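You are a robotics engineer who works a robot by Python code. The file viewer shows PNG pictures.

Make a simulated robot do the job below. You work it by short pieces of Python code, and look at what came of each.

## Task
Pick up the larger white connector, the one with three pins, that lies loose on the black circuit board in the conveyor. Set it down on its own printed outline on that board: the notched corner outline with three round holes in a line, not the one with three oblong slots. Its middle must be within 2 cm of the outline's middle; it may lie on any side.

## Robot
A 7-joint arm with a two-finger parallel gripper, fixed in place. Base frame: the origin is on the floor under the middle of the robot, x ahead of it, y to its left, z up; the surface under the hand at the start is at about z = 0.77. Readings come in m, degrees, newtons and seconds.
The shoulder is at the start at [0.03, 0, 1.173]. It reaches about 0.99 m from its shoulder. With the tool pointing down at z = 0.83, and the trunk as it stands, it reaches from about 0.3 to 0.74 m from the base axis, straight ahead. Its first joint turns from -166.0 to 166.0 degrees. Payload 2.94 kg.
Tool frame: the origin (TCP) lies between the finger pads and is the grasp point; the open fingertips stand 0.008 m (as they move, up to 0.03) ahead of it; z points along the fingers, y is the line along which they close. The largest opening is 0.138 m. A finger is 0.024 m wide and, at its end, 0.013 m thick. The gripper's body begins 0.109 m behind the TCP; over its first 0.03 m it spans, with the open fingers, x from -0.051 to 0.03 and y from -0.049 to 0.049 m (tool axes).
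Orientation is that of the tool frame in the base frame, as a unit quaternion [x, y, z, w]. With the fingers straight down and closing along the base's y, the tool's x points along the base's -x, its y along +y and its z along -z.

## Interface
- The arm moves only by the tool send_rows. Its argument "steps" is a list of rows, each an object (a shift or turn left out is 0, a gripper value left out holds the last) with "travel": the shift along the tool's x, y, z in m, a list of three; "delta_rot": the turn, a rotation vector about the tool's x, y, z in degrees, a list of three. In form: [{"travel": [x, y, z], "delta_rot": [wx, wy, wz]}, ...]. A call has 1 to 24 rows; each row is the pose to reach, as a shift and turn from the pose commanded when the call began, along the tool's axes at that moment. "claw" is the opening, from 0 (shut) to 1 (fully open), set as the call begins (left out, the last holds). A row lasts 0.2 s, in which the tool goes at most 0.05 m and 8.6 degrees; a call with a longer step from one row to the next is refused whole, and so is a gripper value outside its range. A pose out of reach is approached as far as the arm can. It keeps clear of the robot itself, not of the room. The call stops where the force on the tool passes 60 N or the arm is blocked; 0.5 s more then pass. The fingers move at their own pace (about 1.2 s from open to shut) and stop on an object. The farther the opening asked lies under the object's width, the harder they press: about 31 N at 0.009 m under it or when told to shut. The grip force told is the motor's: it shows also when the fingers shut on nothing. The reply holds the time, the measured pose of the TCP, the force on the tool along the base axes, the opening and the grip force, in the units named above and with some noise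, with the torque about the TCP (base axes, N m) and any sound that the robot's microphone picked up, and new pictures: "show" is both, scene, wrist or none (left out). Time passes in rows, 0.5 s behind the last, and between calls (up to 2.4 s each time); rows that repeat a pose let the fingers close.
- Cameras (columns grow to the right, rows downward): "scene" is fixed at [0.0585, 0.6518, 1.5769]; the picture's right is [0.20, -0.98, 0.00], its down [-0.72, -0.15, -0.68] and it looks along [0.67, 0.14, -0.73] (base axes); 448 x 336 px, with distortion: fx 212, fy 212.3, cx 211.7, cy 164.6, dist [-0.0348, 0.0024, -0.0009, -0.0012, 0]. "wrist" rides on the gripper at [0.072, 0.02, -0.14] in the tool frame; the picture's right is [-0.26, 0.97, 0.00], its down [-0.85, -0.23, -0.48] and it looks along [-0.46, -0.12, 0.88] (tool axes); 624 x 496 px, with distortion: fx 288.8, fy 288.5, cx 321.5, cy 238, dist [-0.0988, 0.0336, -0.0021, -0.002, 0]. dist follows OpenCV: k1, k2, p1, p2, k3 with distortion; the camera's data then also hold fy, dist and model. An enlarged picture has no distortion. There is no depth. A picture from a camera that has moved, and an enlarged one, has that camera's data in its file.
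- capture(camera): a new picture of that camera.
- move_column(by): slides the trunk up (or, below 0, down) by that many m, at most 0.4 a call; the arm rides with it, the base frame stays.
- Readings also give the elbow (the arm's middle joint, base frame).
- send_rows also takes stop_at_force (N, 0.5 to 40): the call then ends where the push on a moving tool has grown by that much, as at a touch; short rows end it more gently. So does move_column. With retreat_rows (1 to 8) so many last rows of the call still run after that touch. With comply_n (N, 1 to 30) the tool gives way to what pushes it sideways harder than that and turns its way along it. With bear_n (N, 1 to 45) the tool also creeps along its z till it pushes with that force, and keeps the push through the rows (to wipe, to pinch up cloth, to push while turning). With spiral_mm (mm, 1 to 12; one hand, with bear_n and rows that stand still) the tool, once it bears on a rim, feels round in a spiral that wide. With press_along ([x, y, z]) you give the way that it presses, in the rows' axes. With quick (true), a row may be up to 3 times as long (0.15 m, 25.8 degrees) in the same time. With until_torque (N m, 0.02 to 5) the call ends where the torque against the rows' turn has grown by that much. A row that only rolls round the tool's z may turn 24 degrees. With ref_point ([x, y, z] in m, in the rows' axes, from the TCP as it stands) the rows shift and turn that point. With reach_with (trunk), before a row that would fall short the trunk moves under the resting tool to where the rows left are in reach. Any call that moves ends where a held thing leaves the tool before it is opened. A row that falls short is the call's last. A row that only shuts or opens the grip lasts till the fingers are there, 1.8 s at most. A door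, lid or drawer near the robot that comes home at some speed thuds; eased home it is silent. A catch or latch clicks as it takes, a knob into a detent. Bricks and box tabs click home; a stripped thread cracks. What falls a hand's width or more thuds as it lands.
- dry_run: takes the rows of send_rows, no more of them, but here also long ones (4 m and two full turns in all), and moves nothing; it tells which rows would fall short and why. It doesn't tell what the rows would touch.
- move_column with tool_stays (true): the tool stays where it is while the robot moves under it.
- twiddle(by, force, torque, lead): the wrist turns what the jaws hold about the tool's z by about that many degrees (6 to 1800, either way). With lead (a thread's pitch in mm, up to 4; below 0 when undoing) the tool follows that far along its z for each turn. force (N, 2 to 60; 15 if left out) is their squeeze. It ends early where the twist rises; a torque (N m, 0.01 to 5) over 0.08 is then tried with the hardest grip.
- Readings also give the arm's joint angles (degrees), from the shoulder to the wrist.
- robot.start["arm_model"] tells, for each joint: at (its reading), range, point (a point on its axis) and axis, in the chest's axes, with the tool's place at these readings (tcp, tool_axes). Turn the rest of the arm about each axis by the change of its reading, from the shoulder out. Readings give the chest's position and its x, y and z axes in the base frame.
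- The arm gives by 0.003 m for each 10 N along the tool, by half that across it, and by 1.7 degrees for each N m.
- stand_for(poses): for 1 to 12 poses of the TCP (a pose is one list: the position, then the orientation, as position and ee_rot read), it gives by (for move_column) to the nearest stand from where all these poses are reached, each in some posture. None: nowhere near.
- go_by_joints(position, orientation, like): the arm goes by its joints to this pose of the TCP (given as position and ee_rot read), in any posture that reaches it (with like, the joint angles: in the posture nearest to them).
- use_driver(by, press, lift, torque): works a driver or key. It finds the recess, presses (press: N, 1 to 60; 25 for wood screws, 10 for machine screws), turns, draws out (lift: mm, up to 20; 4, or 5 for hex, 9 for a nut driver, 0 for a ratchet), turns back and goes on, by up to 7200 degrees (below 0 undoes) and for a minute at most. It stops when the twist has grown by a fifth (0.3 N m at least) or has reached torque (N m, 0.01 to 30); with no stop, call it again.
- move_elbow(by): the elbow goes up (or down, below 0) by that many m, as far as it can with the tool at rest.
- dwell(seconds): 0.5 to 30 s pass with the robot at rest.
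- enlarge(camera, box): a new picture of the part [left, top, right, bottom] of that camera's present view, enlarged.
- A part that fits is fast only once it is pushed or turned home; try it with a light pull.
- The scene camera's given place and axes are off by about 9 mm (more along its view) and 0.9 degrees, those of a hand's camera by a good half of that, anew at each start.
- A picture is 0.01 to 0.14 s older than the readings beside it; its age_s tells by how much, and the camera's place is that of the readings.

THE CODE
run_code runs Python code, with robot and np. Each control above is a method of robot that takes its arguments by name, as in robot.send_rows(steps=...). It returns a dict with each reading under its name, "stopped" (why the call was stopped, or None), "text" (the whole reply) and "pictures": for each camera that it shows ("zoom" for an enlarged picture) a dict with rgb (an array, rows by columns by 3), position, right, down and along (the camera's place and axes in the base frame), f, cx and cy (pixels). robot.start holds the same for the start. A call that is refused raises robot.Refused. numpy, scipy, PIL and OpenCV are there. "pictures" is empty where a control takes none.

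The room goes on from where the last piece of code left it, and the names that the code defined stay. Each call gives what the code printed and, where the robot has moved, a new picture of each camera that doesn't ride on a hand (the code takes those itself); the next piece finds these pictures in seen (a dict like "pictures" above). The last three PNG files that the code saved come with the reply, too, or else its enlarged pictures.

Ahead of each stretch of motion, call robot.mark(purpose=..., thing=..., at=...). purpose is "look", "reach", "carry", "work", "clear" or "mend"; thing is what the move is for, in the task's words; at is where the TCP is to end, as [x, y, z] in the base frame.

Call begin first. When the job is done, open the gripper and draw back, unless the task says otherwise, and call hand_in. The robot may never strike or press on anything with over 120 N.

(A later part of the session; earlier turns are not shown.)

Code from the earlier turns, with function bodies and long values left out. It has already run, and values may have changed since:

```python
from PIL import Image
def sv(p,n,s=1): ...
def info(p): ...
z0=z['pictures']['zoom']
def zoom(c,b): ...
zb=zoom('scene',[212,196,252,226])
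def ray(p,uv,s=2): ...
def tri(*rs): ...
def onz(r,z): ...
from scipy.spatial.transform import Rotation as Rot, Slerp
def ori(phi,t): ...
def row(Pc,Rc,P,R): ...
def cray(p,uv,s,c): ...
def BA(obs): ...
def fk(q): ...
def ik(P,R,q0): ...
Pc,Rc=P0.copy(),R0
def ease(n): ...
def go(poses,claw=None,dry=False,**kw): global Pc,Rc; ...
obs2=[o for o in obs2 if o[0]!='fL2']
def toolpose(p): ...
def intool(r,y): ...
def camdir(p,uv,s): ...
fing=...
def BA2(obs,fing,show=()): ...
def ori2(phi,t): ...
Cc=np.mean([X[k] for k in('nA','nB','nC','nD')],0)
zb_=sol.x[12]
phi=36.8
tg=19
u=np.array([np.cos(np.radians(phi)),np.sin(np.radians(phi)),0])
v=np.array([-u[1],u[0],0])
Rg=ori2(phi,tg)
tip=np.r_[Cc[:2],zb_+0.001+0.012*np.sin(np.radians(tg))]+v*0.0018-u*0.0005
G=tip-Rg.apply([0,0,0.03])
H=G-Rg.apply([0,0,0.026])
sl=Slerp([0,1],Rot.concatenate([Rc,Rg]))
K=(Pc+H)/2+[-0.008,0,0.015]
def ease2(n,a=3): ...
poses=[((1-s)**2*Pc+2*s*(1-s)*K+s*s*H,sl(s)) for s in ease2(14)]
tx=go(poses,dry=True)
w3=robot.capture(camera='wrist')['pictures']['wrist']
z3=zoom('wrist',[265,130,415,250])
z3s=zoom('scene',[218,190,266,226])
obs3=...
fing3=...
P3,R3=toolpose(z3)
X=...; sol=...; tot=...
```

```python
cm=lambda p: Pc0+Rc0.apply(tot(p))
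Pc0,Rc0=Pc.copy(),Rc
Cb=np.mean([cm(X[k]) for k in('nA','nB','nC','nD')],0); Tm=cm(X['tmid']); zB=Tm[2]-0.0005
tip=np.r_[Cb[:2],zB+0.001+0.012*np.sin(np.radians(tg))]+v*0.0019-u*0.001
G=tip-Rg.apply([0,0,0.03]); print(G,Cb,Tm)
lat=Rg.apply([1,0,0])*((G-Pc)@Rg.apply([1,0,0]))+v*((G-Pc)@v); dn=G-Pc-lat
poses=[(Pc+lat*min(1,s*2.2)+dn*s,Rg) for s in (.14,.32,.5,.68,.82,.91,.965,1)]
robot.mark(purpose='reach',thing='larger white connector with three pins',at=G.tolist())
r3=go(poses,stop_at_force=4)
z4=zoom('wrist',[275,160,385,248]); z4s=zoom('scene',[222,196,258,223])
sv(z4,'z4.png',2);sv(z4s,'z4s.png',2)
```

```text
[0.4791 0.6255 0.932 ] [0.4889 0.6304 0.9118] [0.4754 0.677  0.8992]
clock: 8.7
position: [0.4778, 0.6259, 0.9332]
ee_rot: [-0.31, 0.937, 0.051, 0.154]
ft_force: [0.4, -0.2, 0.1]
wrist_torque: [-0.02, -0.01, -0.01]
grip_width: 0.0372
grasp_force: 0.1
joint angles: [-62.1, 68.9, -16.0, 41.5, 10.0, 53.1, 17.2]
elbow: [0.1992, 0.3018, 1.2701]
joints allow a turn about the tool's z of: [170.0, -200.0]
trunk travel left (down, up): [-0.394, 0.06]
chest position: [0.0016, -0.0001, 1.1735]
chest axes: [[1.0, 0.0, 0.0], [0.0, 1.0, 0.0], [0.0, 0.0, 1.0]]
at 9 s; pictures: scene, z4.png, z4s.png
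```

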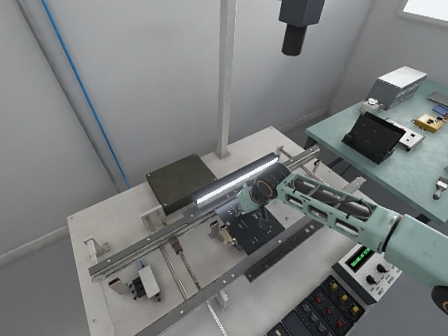

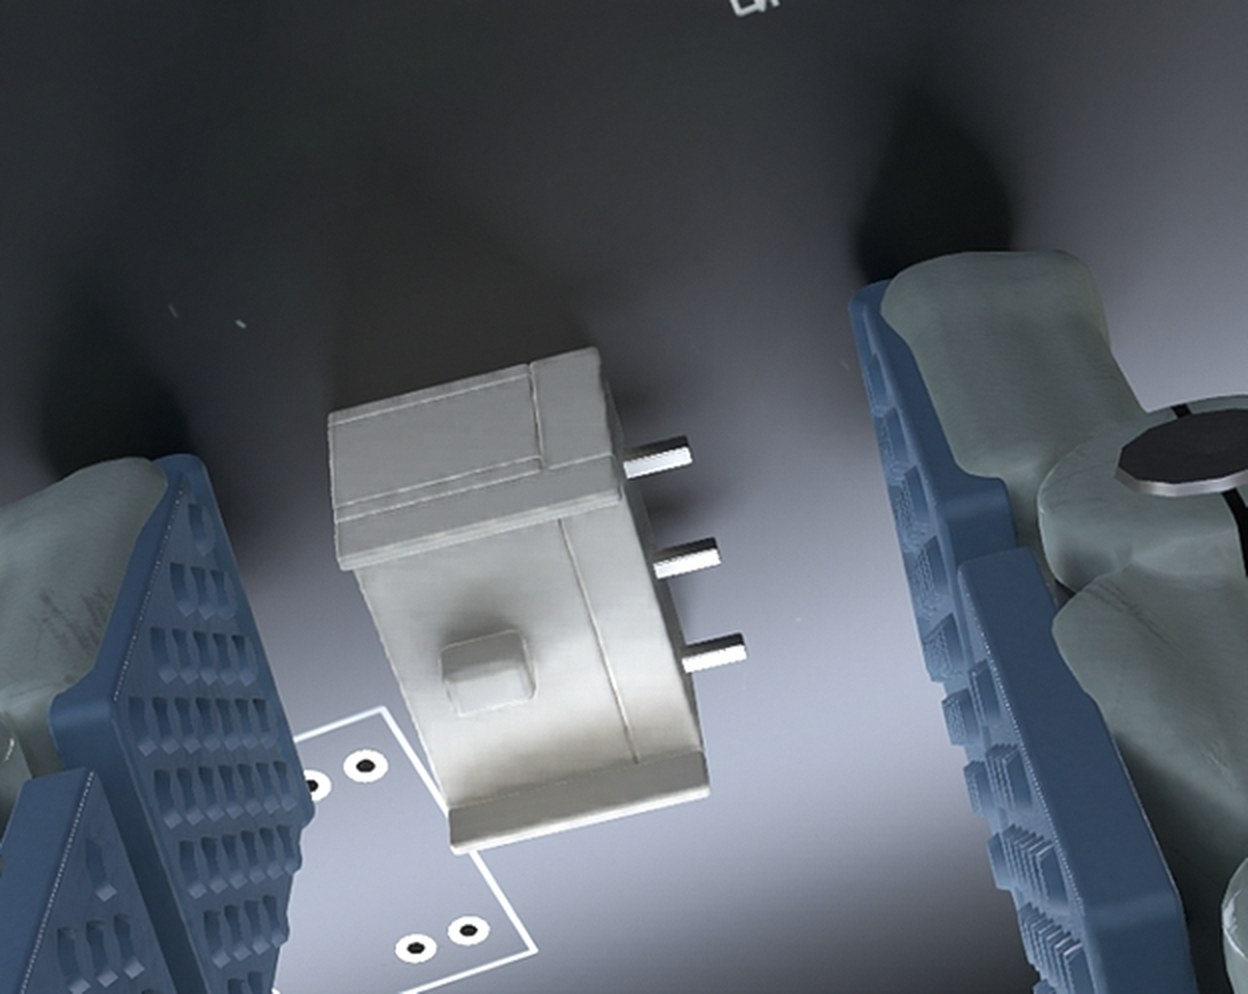

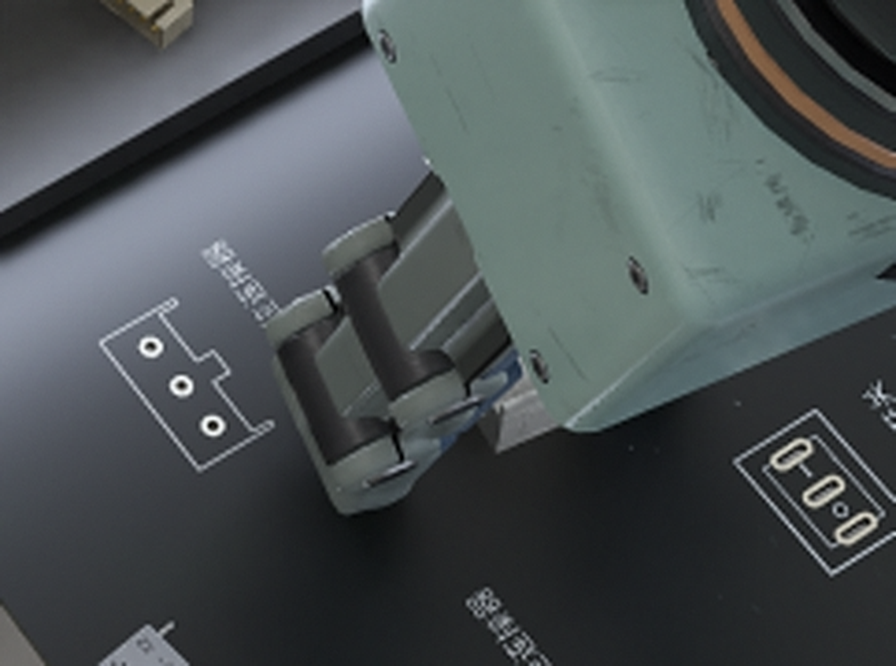

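```python
r4=go([(Pc,Rc)],claw=0.1)
z5=zoom('wrist',[275,160,385,248]); sv(z5,'z5.png',2)
```

```text
clock: 9.8
position: [0.4778, 0.626, 0.9332]
ee_rot: [-0.31, 0.937, 0.051, 0.154]
ft_force: [-0.2, 0.4, -0.2]
mean force: [0.0, -0.09, -0.15]
wrist_torque: [0.0, 0.02, -0.02]
grip_width: 0.0202
grasp_force: 18.0
joint angles: [-62.1, 68.9, -16.0, 41.5, 10.0, 53.1, 17.2]
elbow: [0.1992, 0.3018, 1.2701]
joints allow a turn about the tool's z of: [170.0, -200.0]
trunk travel left (down, up): [-0.394, 0.06]
chest position: [0.0016, -0.0001, 1.1735]
chest axes: [[1.0, 0.0, 0.0], [0.0, 1.0, 0.0], [0.0, 0.0, 1.0]]
at 10 s; pictures: scene, z5.png
```

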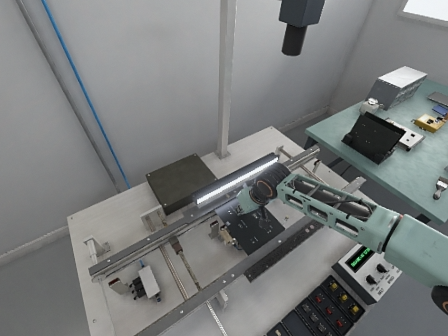

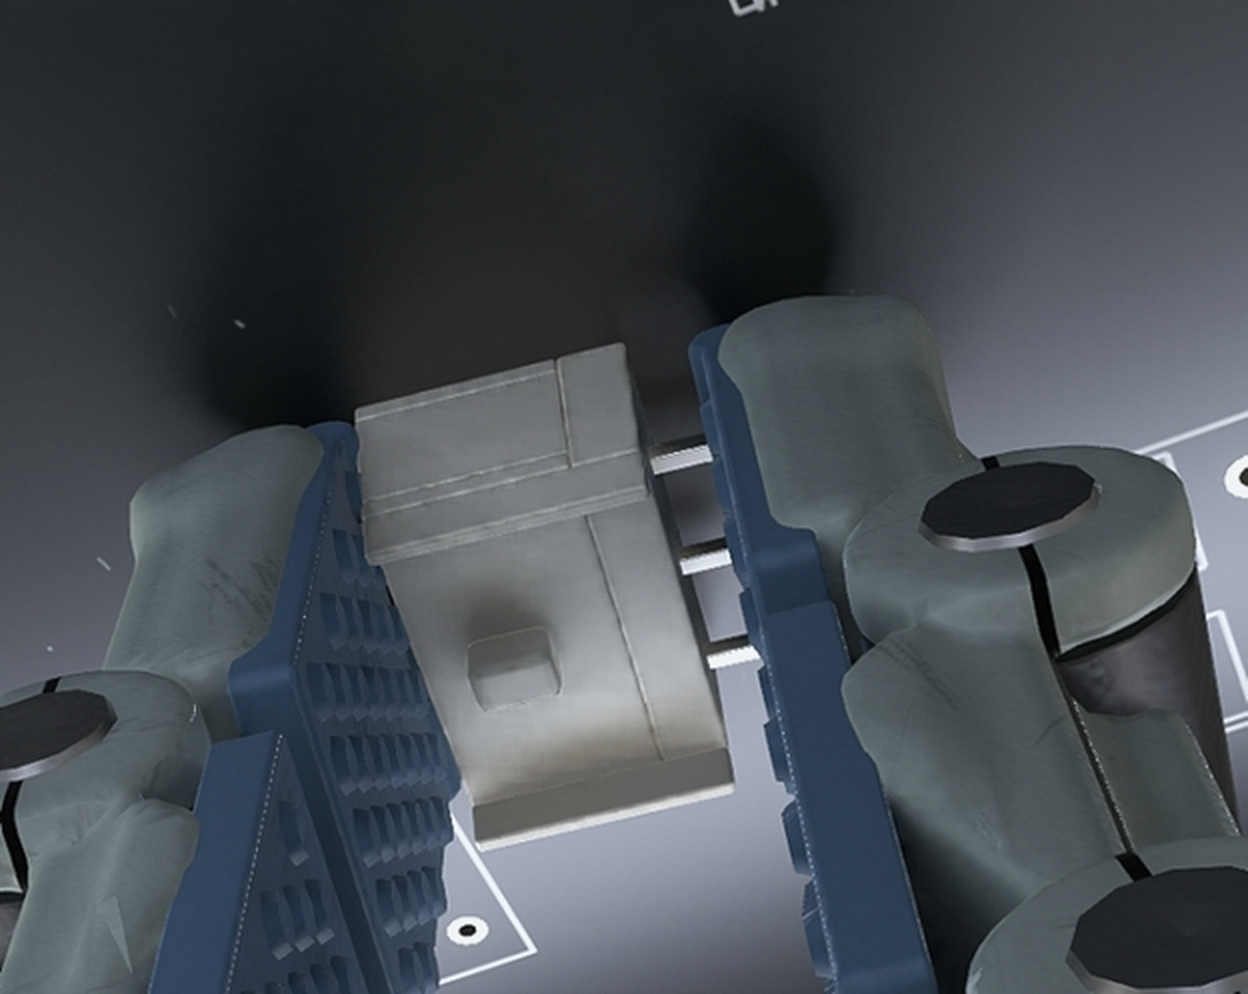

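```python
Cmid=np.r_[Cb[:2],zB+0.006]+v*0.001
c_t=Rg.inv().apply(Cmid-Pc)+[-0.0007,0,0]
Rp=ori2(44.5,21); Tg=np.r_[Tm[:2]+[0.0006,-0.0006],zB+0.006]
Pp=Tg-Rp.apply(c_t); Ph=Pp+[0,0,0.008]; print(c_t,Pp)
A,B,Cq,D=Pc,Pc+[0,0,.055],Pp+[0,0,.055],Ph
sl=Slerp([0,1],Rot.concatenate([Rc,Rp]))
poses=[((1-s)**3*A+3*s*(1-s)**2*B+3*s*s*(1-s)*Cq+s**3*D,sl(np.clip((s-.05)/.7,0,1))) for s in ease(11)]
tx=go(poses+[(Pp,Rp)],dry=True); print(tx)
if 'every row' in tx:
    robot.mark(purpose='carry',thing='larger white connector with three pins',at=Pp.tolist())
    r5=go(poses)
    z6=zoom('wrist',[265,140,405,250]); z6s=zoom('scene',[212,194,252,224]); sv(z6,'z6.png',2); sv(z6s,'z6s.png',2)
```

```text
[-0.002  -0.0009  0.0293] [0.4665 0.6683 0.9314]
every row is in reach
clock: 12.4
position: [0.4678, 0.6668, 0.9387]
ee_rot: [-0.371, 0.91, 0.071, 0.168]
ft_force: [0.2, -0.3, -0.1]
wrist_torque: [-0.03, -0.02, 0.02]
grip_width: 0.0202
grasp_force: 18.3
joint angles: [-61.9, 73.9, -13.6, 30.2, 9.1, 56.0, 12.3]
elbow: [0.2036, 0.3089, 1.2386]
joints allow a turn about the tool's z of: [170.0, -190.0]
trunk travel left (down, up): [-0.394, 0.06]
chest position: [0.0017, -0.0, 1.1735]
chest axes: [[1.0, 0.0, -0.0001], [0.0, 1.0, -0.0001], [0.0001, 0.0001, 1.0]]
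at 12 s; pictures: scene, z6.png, z6s.png
```

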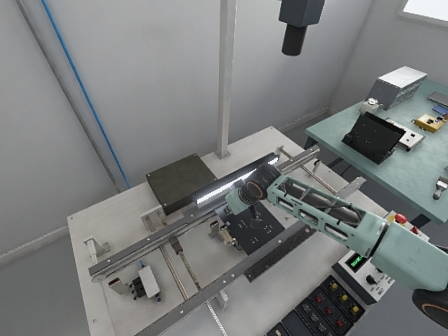

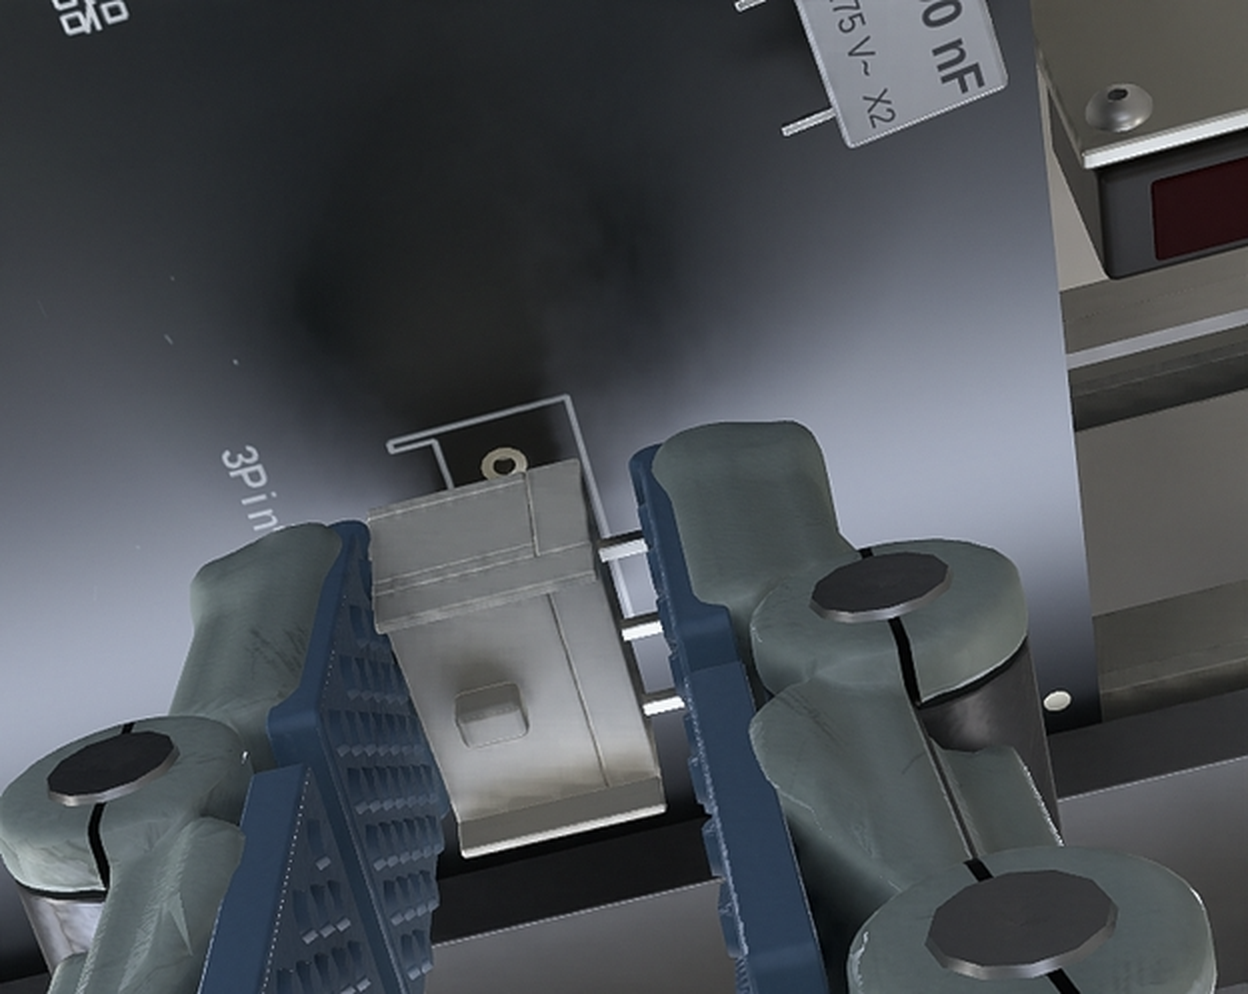

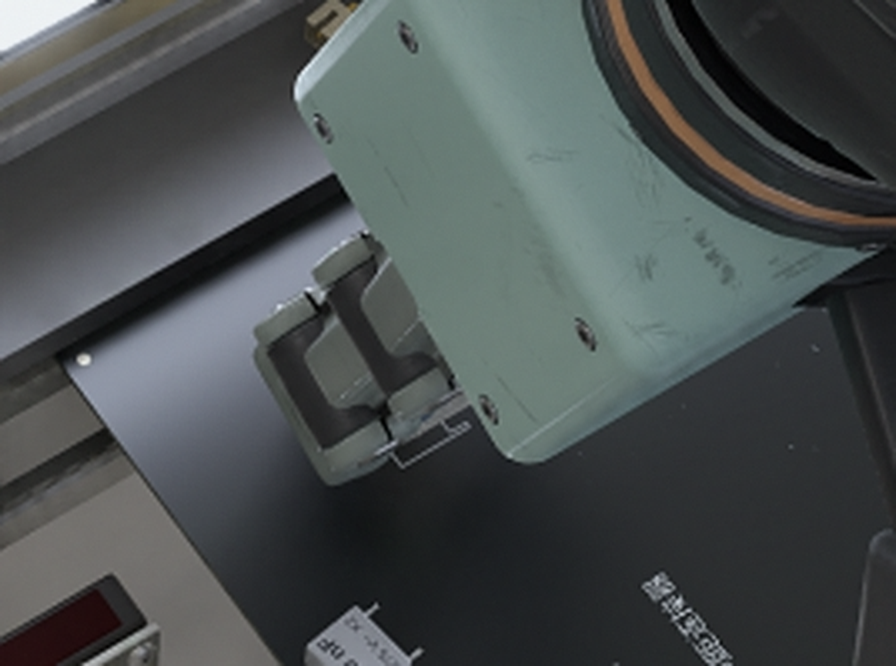

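```python
poses=[(Pp+[0,0,h],Rp) for h in (.0062,.0044,.003,.002,.0012,.0005,0,-.0004)]
r6=go(poses,stop_at_force=2.5)
z7=zoom('wrist',[265,140,405,250]); sv(z7,'z7.png',2)
```

```text
clock: 14.1
position: [0.4664, 0.6679, 0.9318]
ee_rot: [-0.371, 0.91, 0.071, 0.168]
ft_force: [-1.2, -0.2, 1.7]
wrist_torque: [-0.07, 0.01, 0.01]
grip_width: 0.0202
grasp_force: 18.2
joint angles: [-61.8, 74.7, -13.6, 29.7, 9.1, 55.7, 12.5]
elbow: [0.2036, 0.3091, 1.2363]
joints allow a turn about the tool's z of: [170.0, -190.0]
trunk travel left (down, up): [-0.394, 0.06]
chest position: [0.0015, -0.0002, 1.1735]
chest axes: [[1.0, 0.0, 0.0001], [0.0, 1.0, 0.0001], [-0.0001, -0.0001, 1.0]]
at 14 s; pictures: scene, z7.png
```

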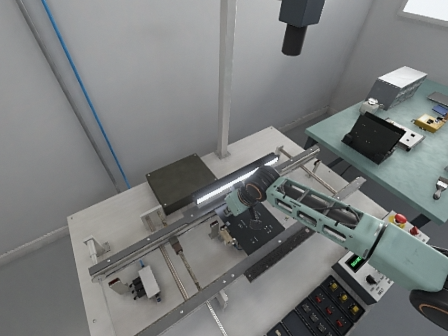

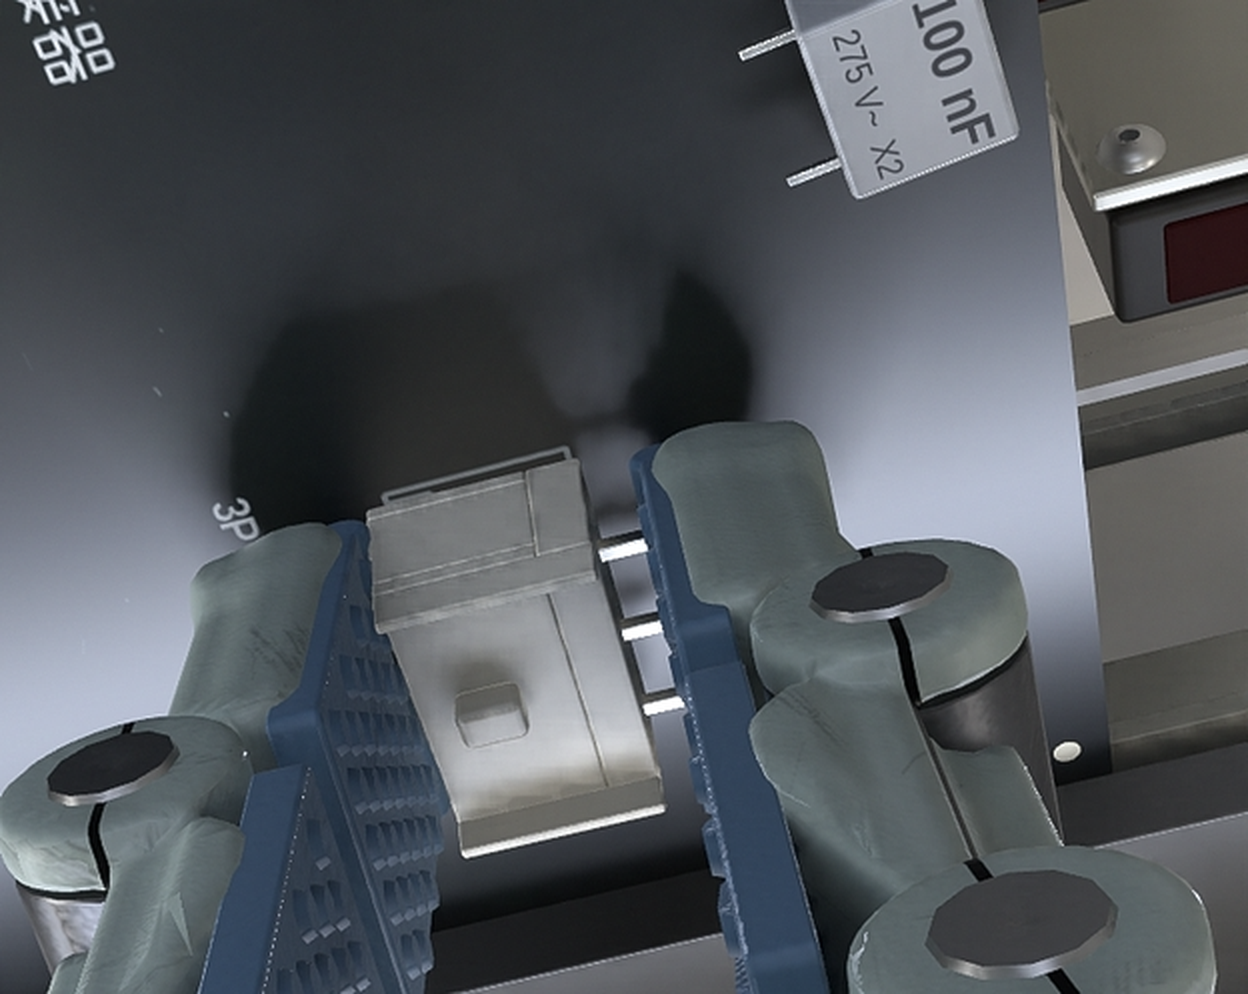

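```python
u2=np.array([np.cos(np.radians(44.5)),np.sin(np.radians(44.5)),0])
A=Pc.copy(); K=A-Rp.apply([0,0,.07]); E_=A+np.array([-0.035,-0.075,0.10])
robot.mark(purpose='clear',thing='larger white connector with three pins',at=E_.tolist())
r7=go([(Pc,Rc)],claw=0.3)
poses=[((1-s)**2*A+2*s*(1-s)*K+s*s*E_,Rp) for s in ease(8)]
if r7['grip_width']>0.035: r8=go(poses)
z8=zoom('wrist',[300,60,450,180]); z8s=zoom('scene',[212,196,252,226]); z8w=zoom('scene',[200,180,300,255])
sv(z8,'z8.png',2); sv(z8s,'z8s.png',2); Image.fromarray(np.hstack([z0['rgb'],z8w['rgb']]).astype(np.uint8)).save('cmp.png')
```

```text
clock: 14.9
position: [0.466, 0.6681, 0.9317]
ee_rot: [-0.371, 0.91, 0.071, 0.169]
ft_force: [-0.9, 0.4, 1.2]
mean force: [-0.6, 0.59, 1.84]
wrist_torque: [-0.01, 0.01, 0.0]
grip_width: 0.0411
grasp_force: 0.0
joint angles: [-61.9, 74.7, -13.6, 29.8, 9.1, 55.6, 12.5]
elbow: [0.2036, 0.3091, 1.2363]
joints allow a turn about the tool's z of: [170.0, -190.0]
trunk travel left (down, up): [-0.394, 0.06]
chest position: [0.0014, -0.0002, 1.1735]
chest axes: [[1.0, 0.0, 0.0002], [0.0, 1.0, 0.0001], [-0.0002, -0.0001, 1.0]]
clock: 16.9
position: [0.432, 0.5932, 1.0325]
ee_rot: [-0.371, 0.91, 0.072, 0.17]
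ft_force: [-0.8, -0.4, -0.3]
wrist_torque: [-0.03, -0.01, 0.01]
grip_width: 0.0411
grasp_force: 0.1
joint angles: [-65.1, 47.4, -13.6, 66.8, 7.6, 46.0, 9.0]
elbow: [0.1583, 0.2551, 1.3942]
joints allow a turn about the tool's z of: [190.0, -210.0]
trunk travel left (down, up): [-0.394, 0.06]
chest position: [0.0015, -0.0002, 1.1735]
chest axes: [[1.0, 0.0, 0.0001], [0.0, 1.0, 0.0001], [-0.0001, -0.0001, 1.0]]
at 17 s; pictures: scene, z8.png, z8s.png, cmp.png
```

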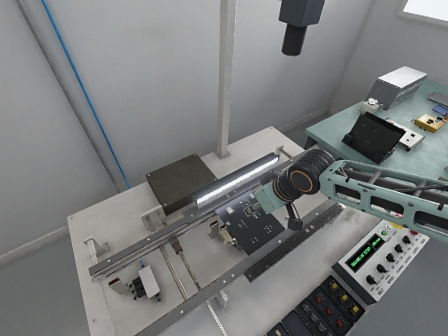

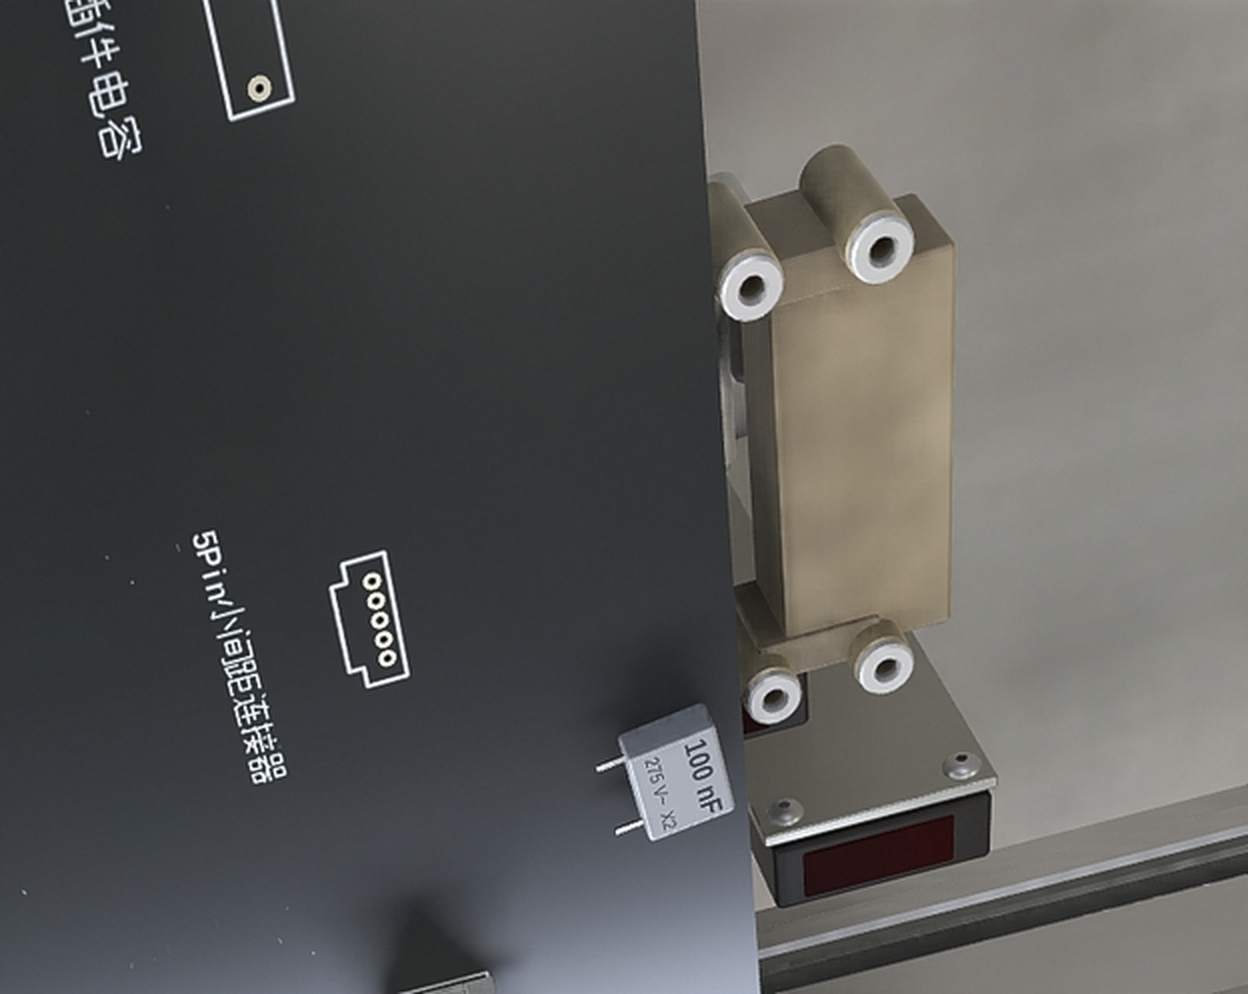

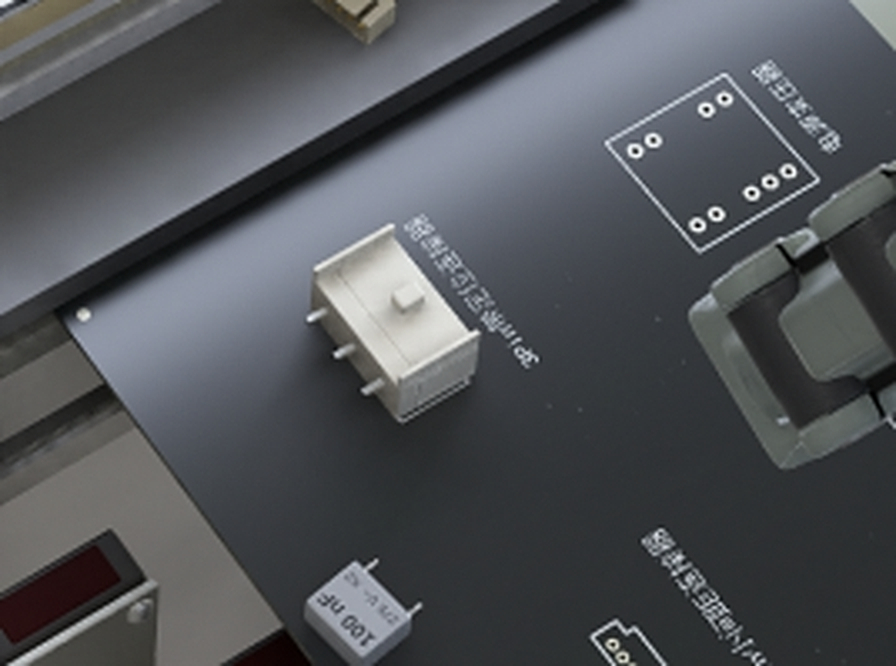

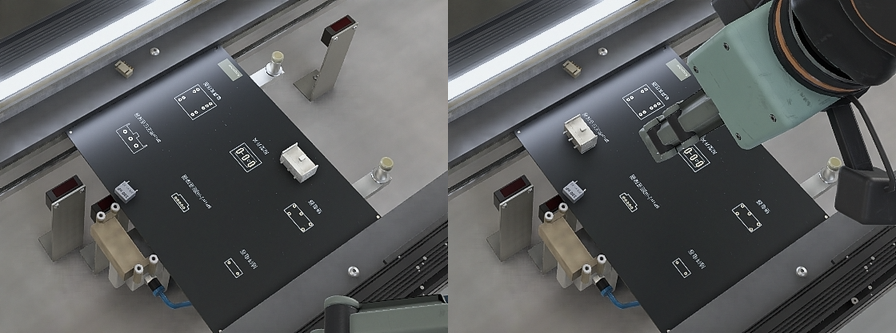

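```python
z9=zoom('scene',[212,196,252,226]); sv(z9,'z9.png',2); cs=sol.x[:6]; zz=sol.x[12]
c=np.mean([onz(cray(z8s,uv,2,cs),zz+.0126) for uv in((316,269),(392,225),(479,333),(400,380))],0)
o=np.mean([onz(cray(zb,uv,2,cs),zz) for uv in((312,308),(379,269),(468,383),(402,423))],0)
print(c,o,np.linalg.norm((c-o)[:2]))
```

```text
[0.4782 0.6737 0.9107] [0.4774 0.6739 0.8981] 0.0007963709707075264
at 17 s; pictures: z9.png
```

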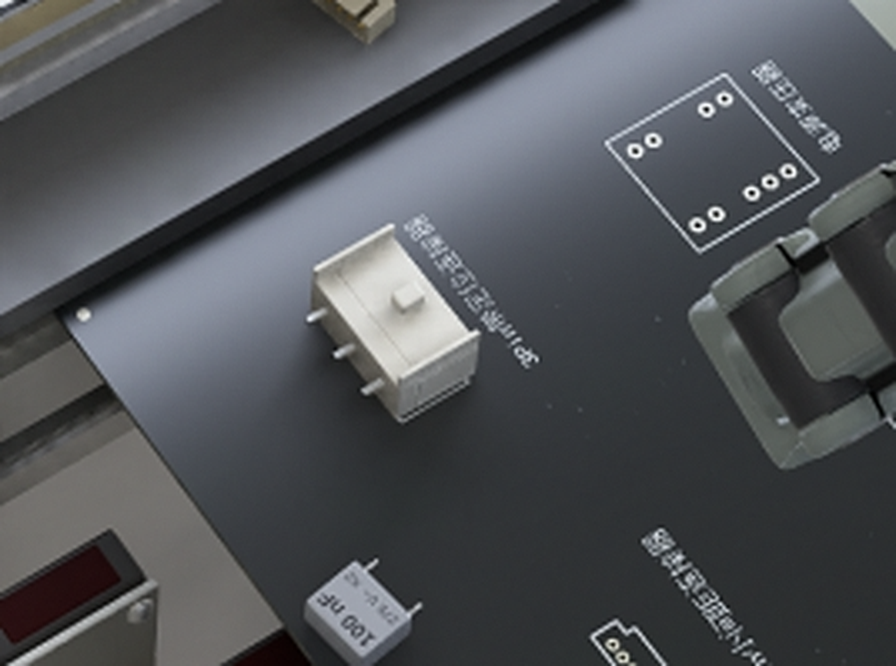

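Request:
hand_in()

```text
Handed in.
```

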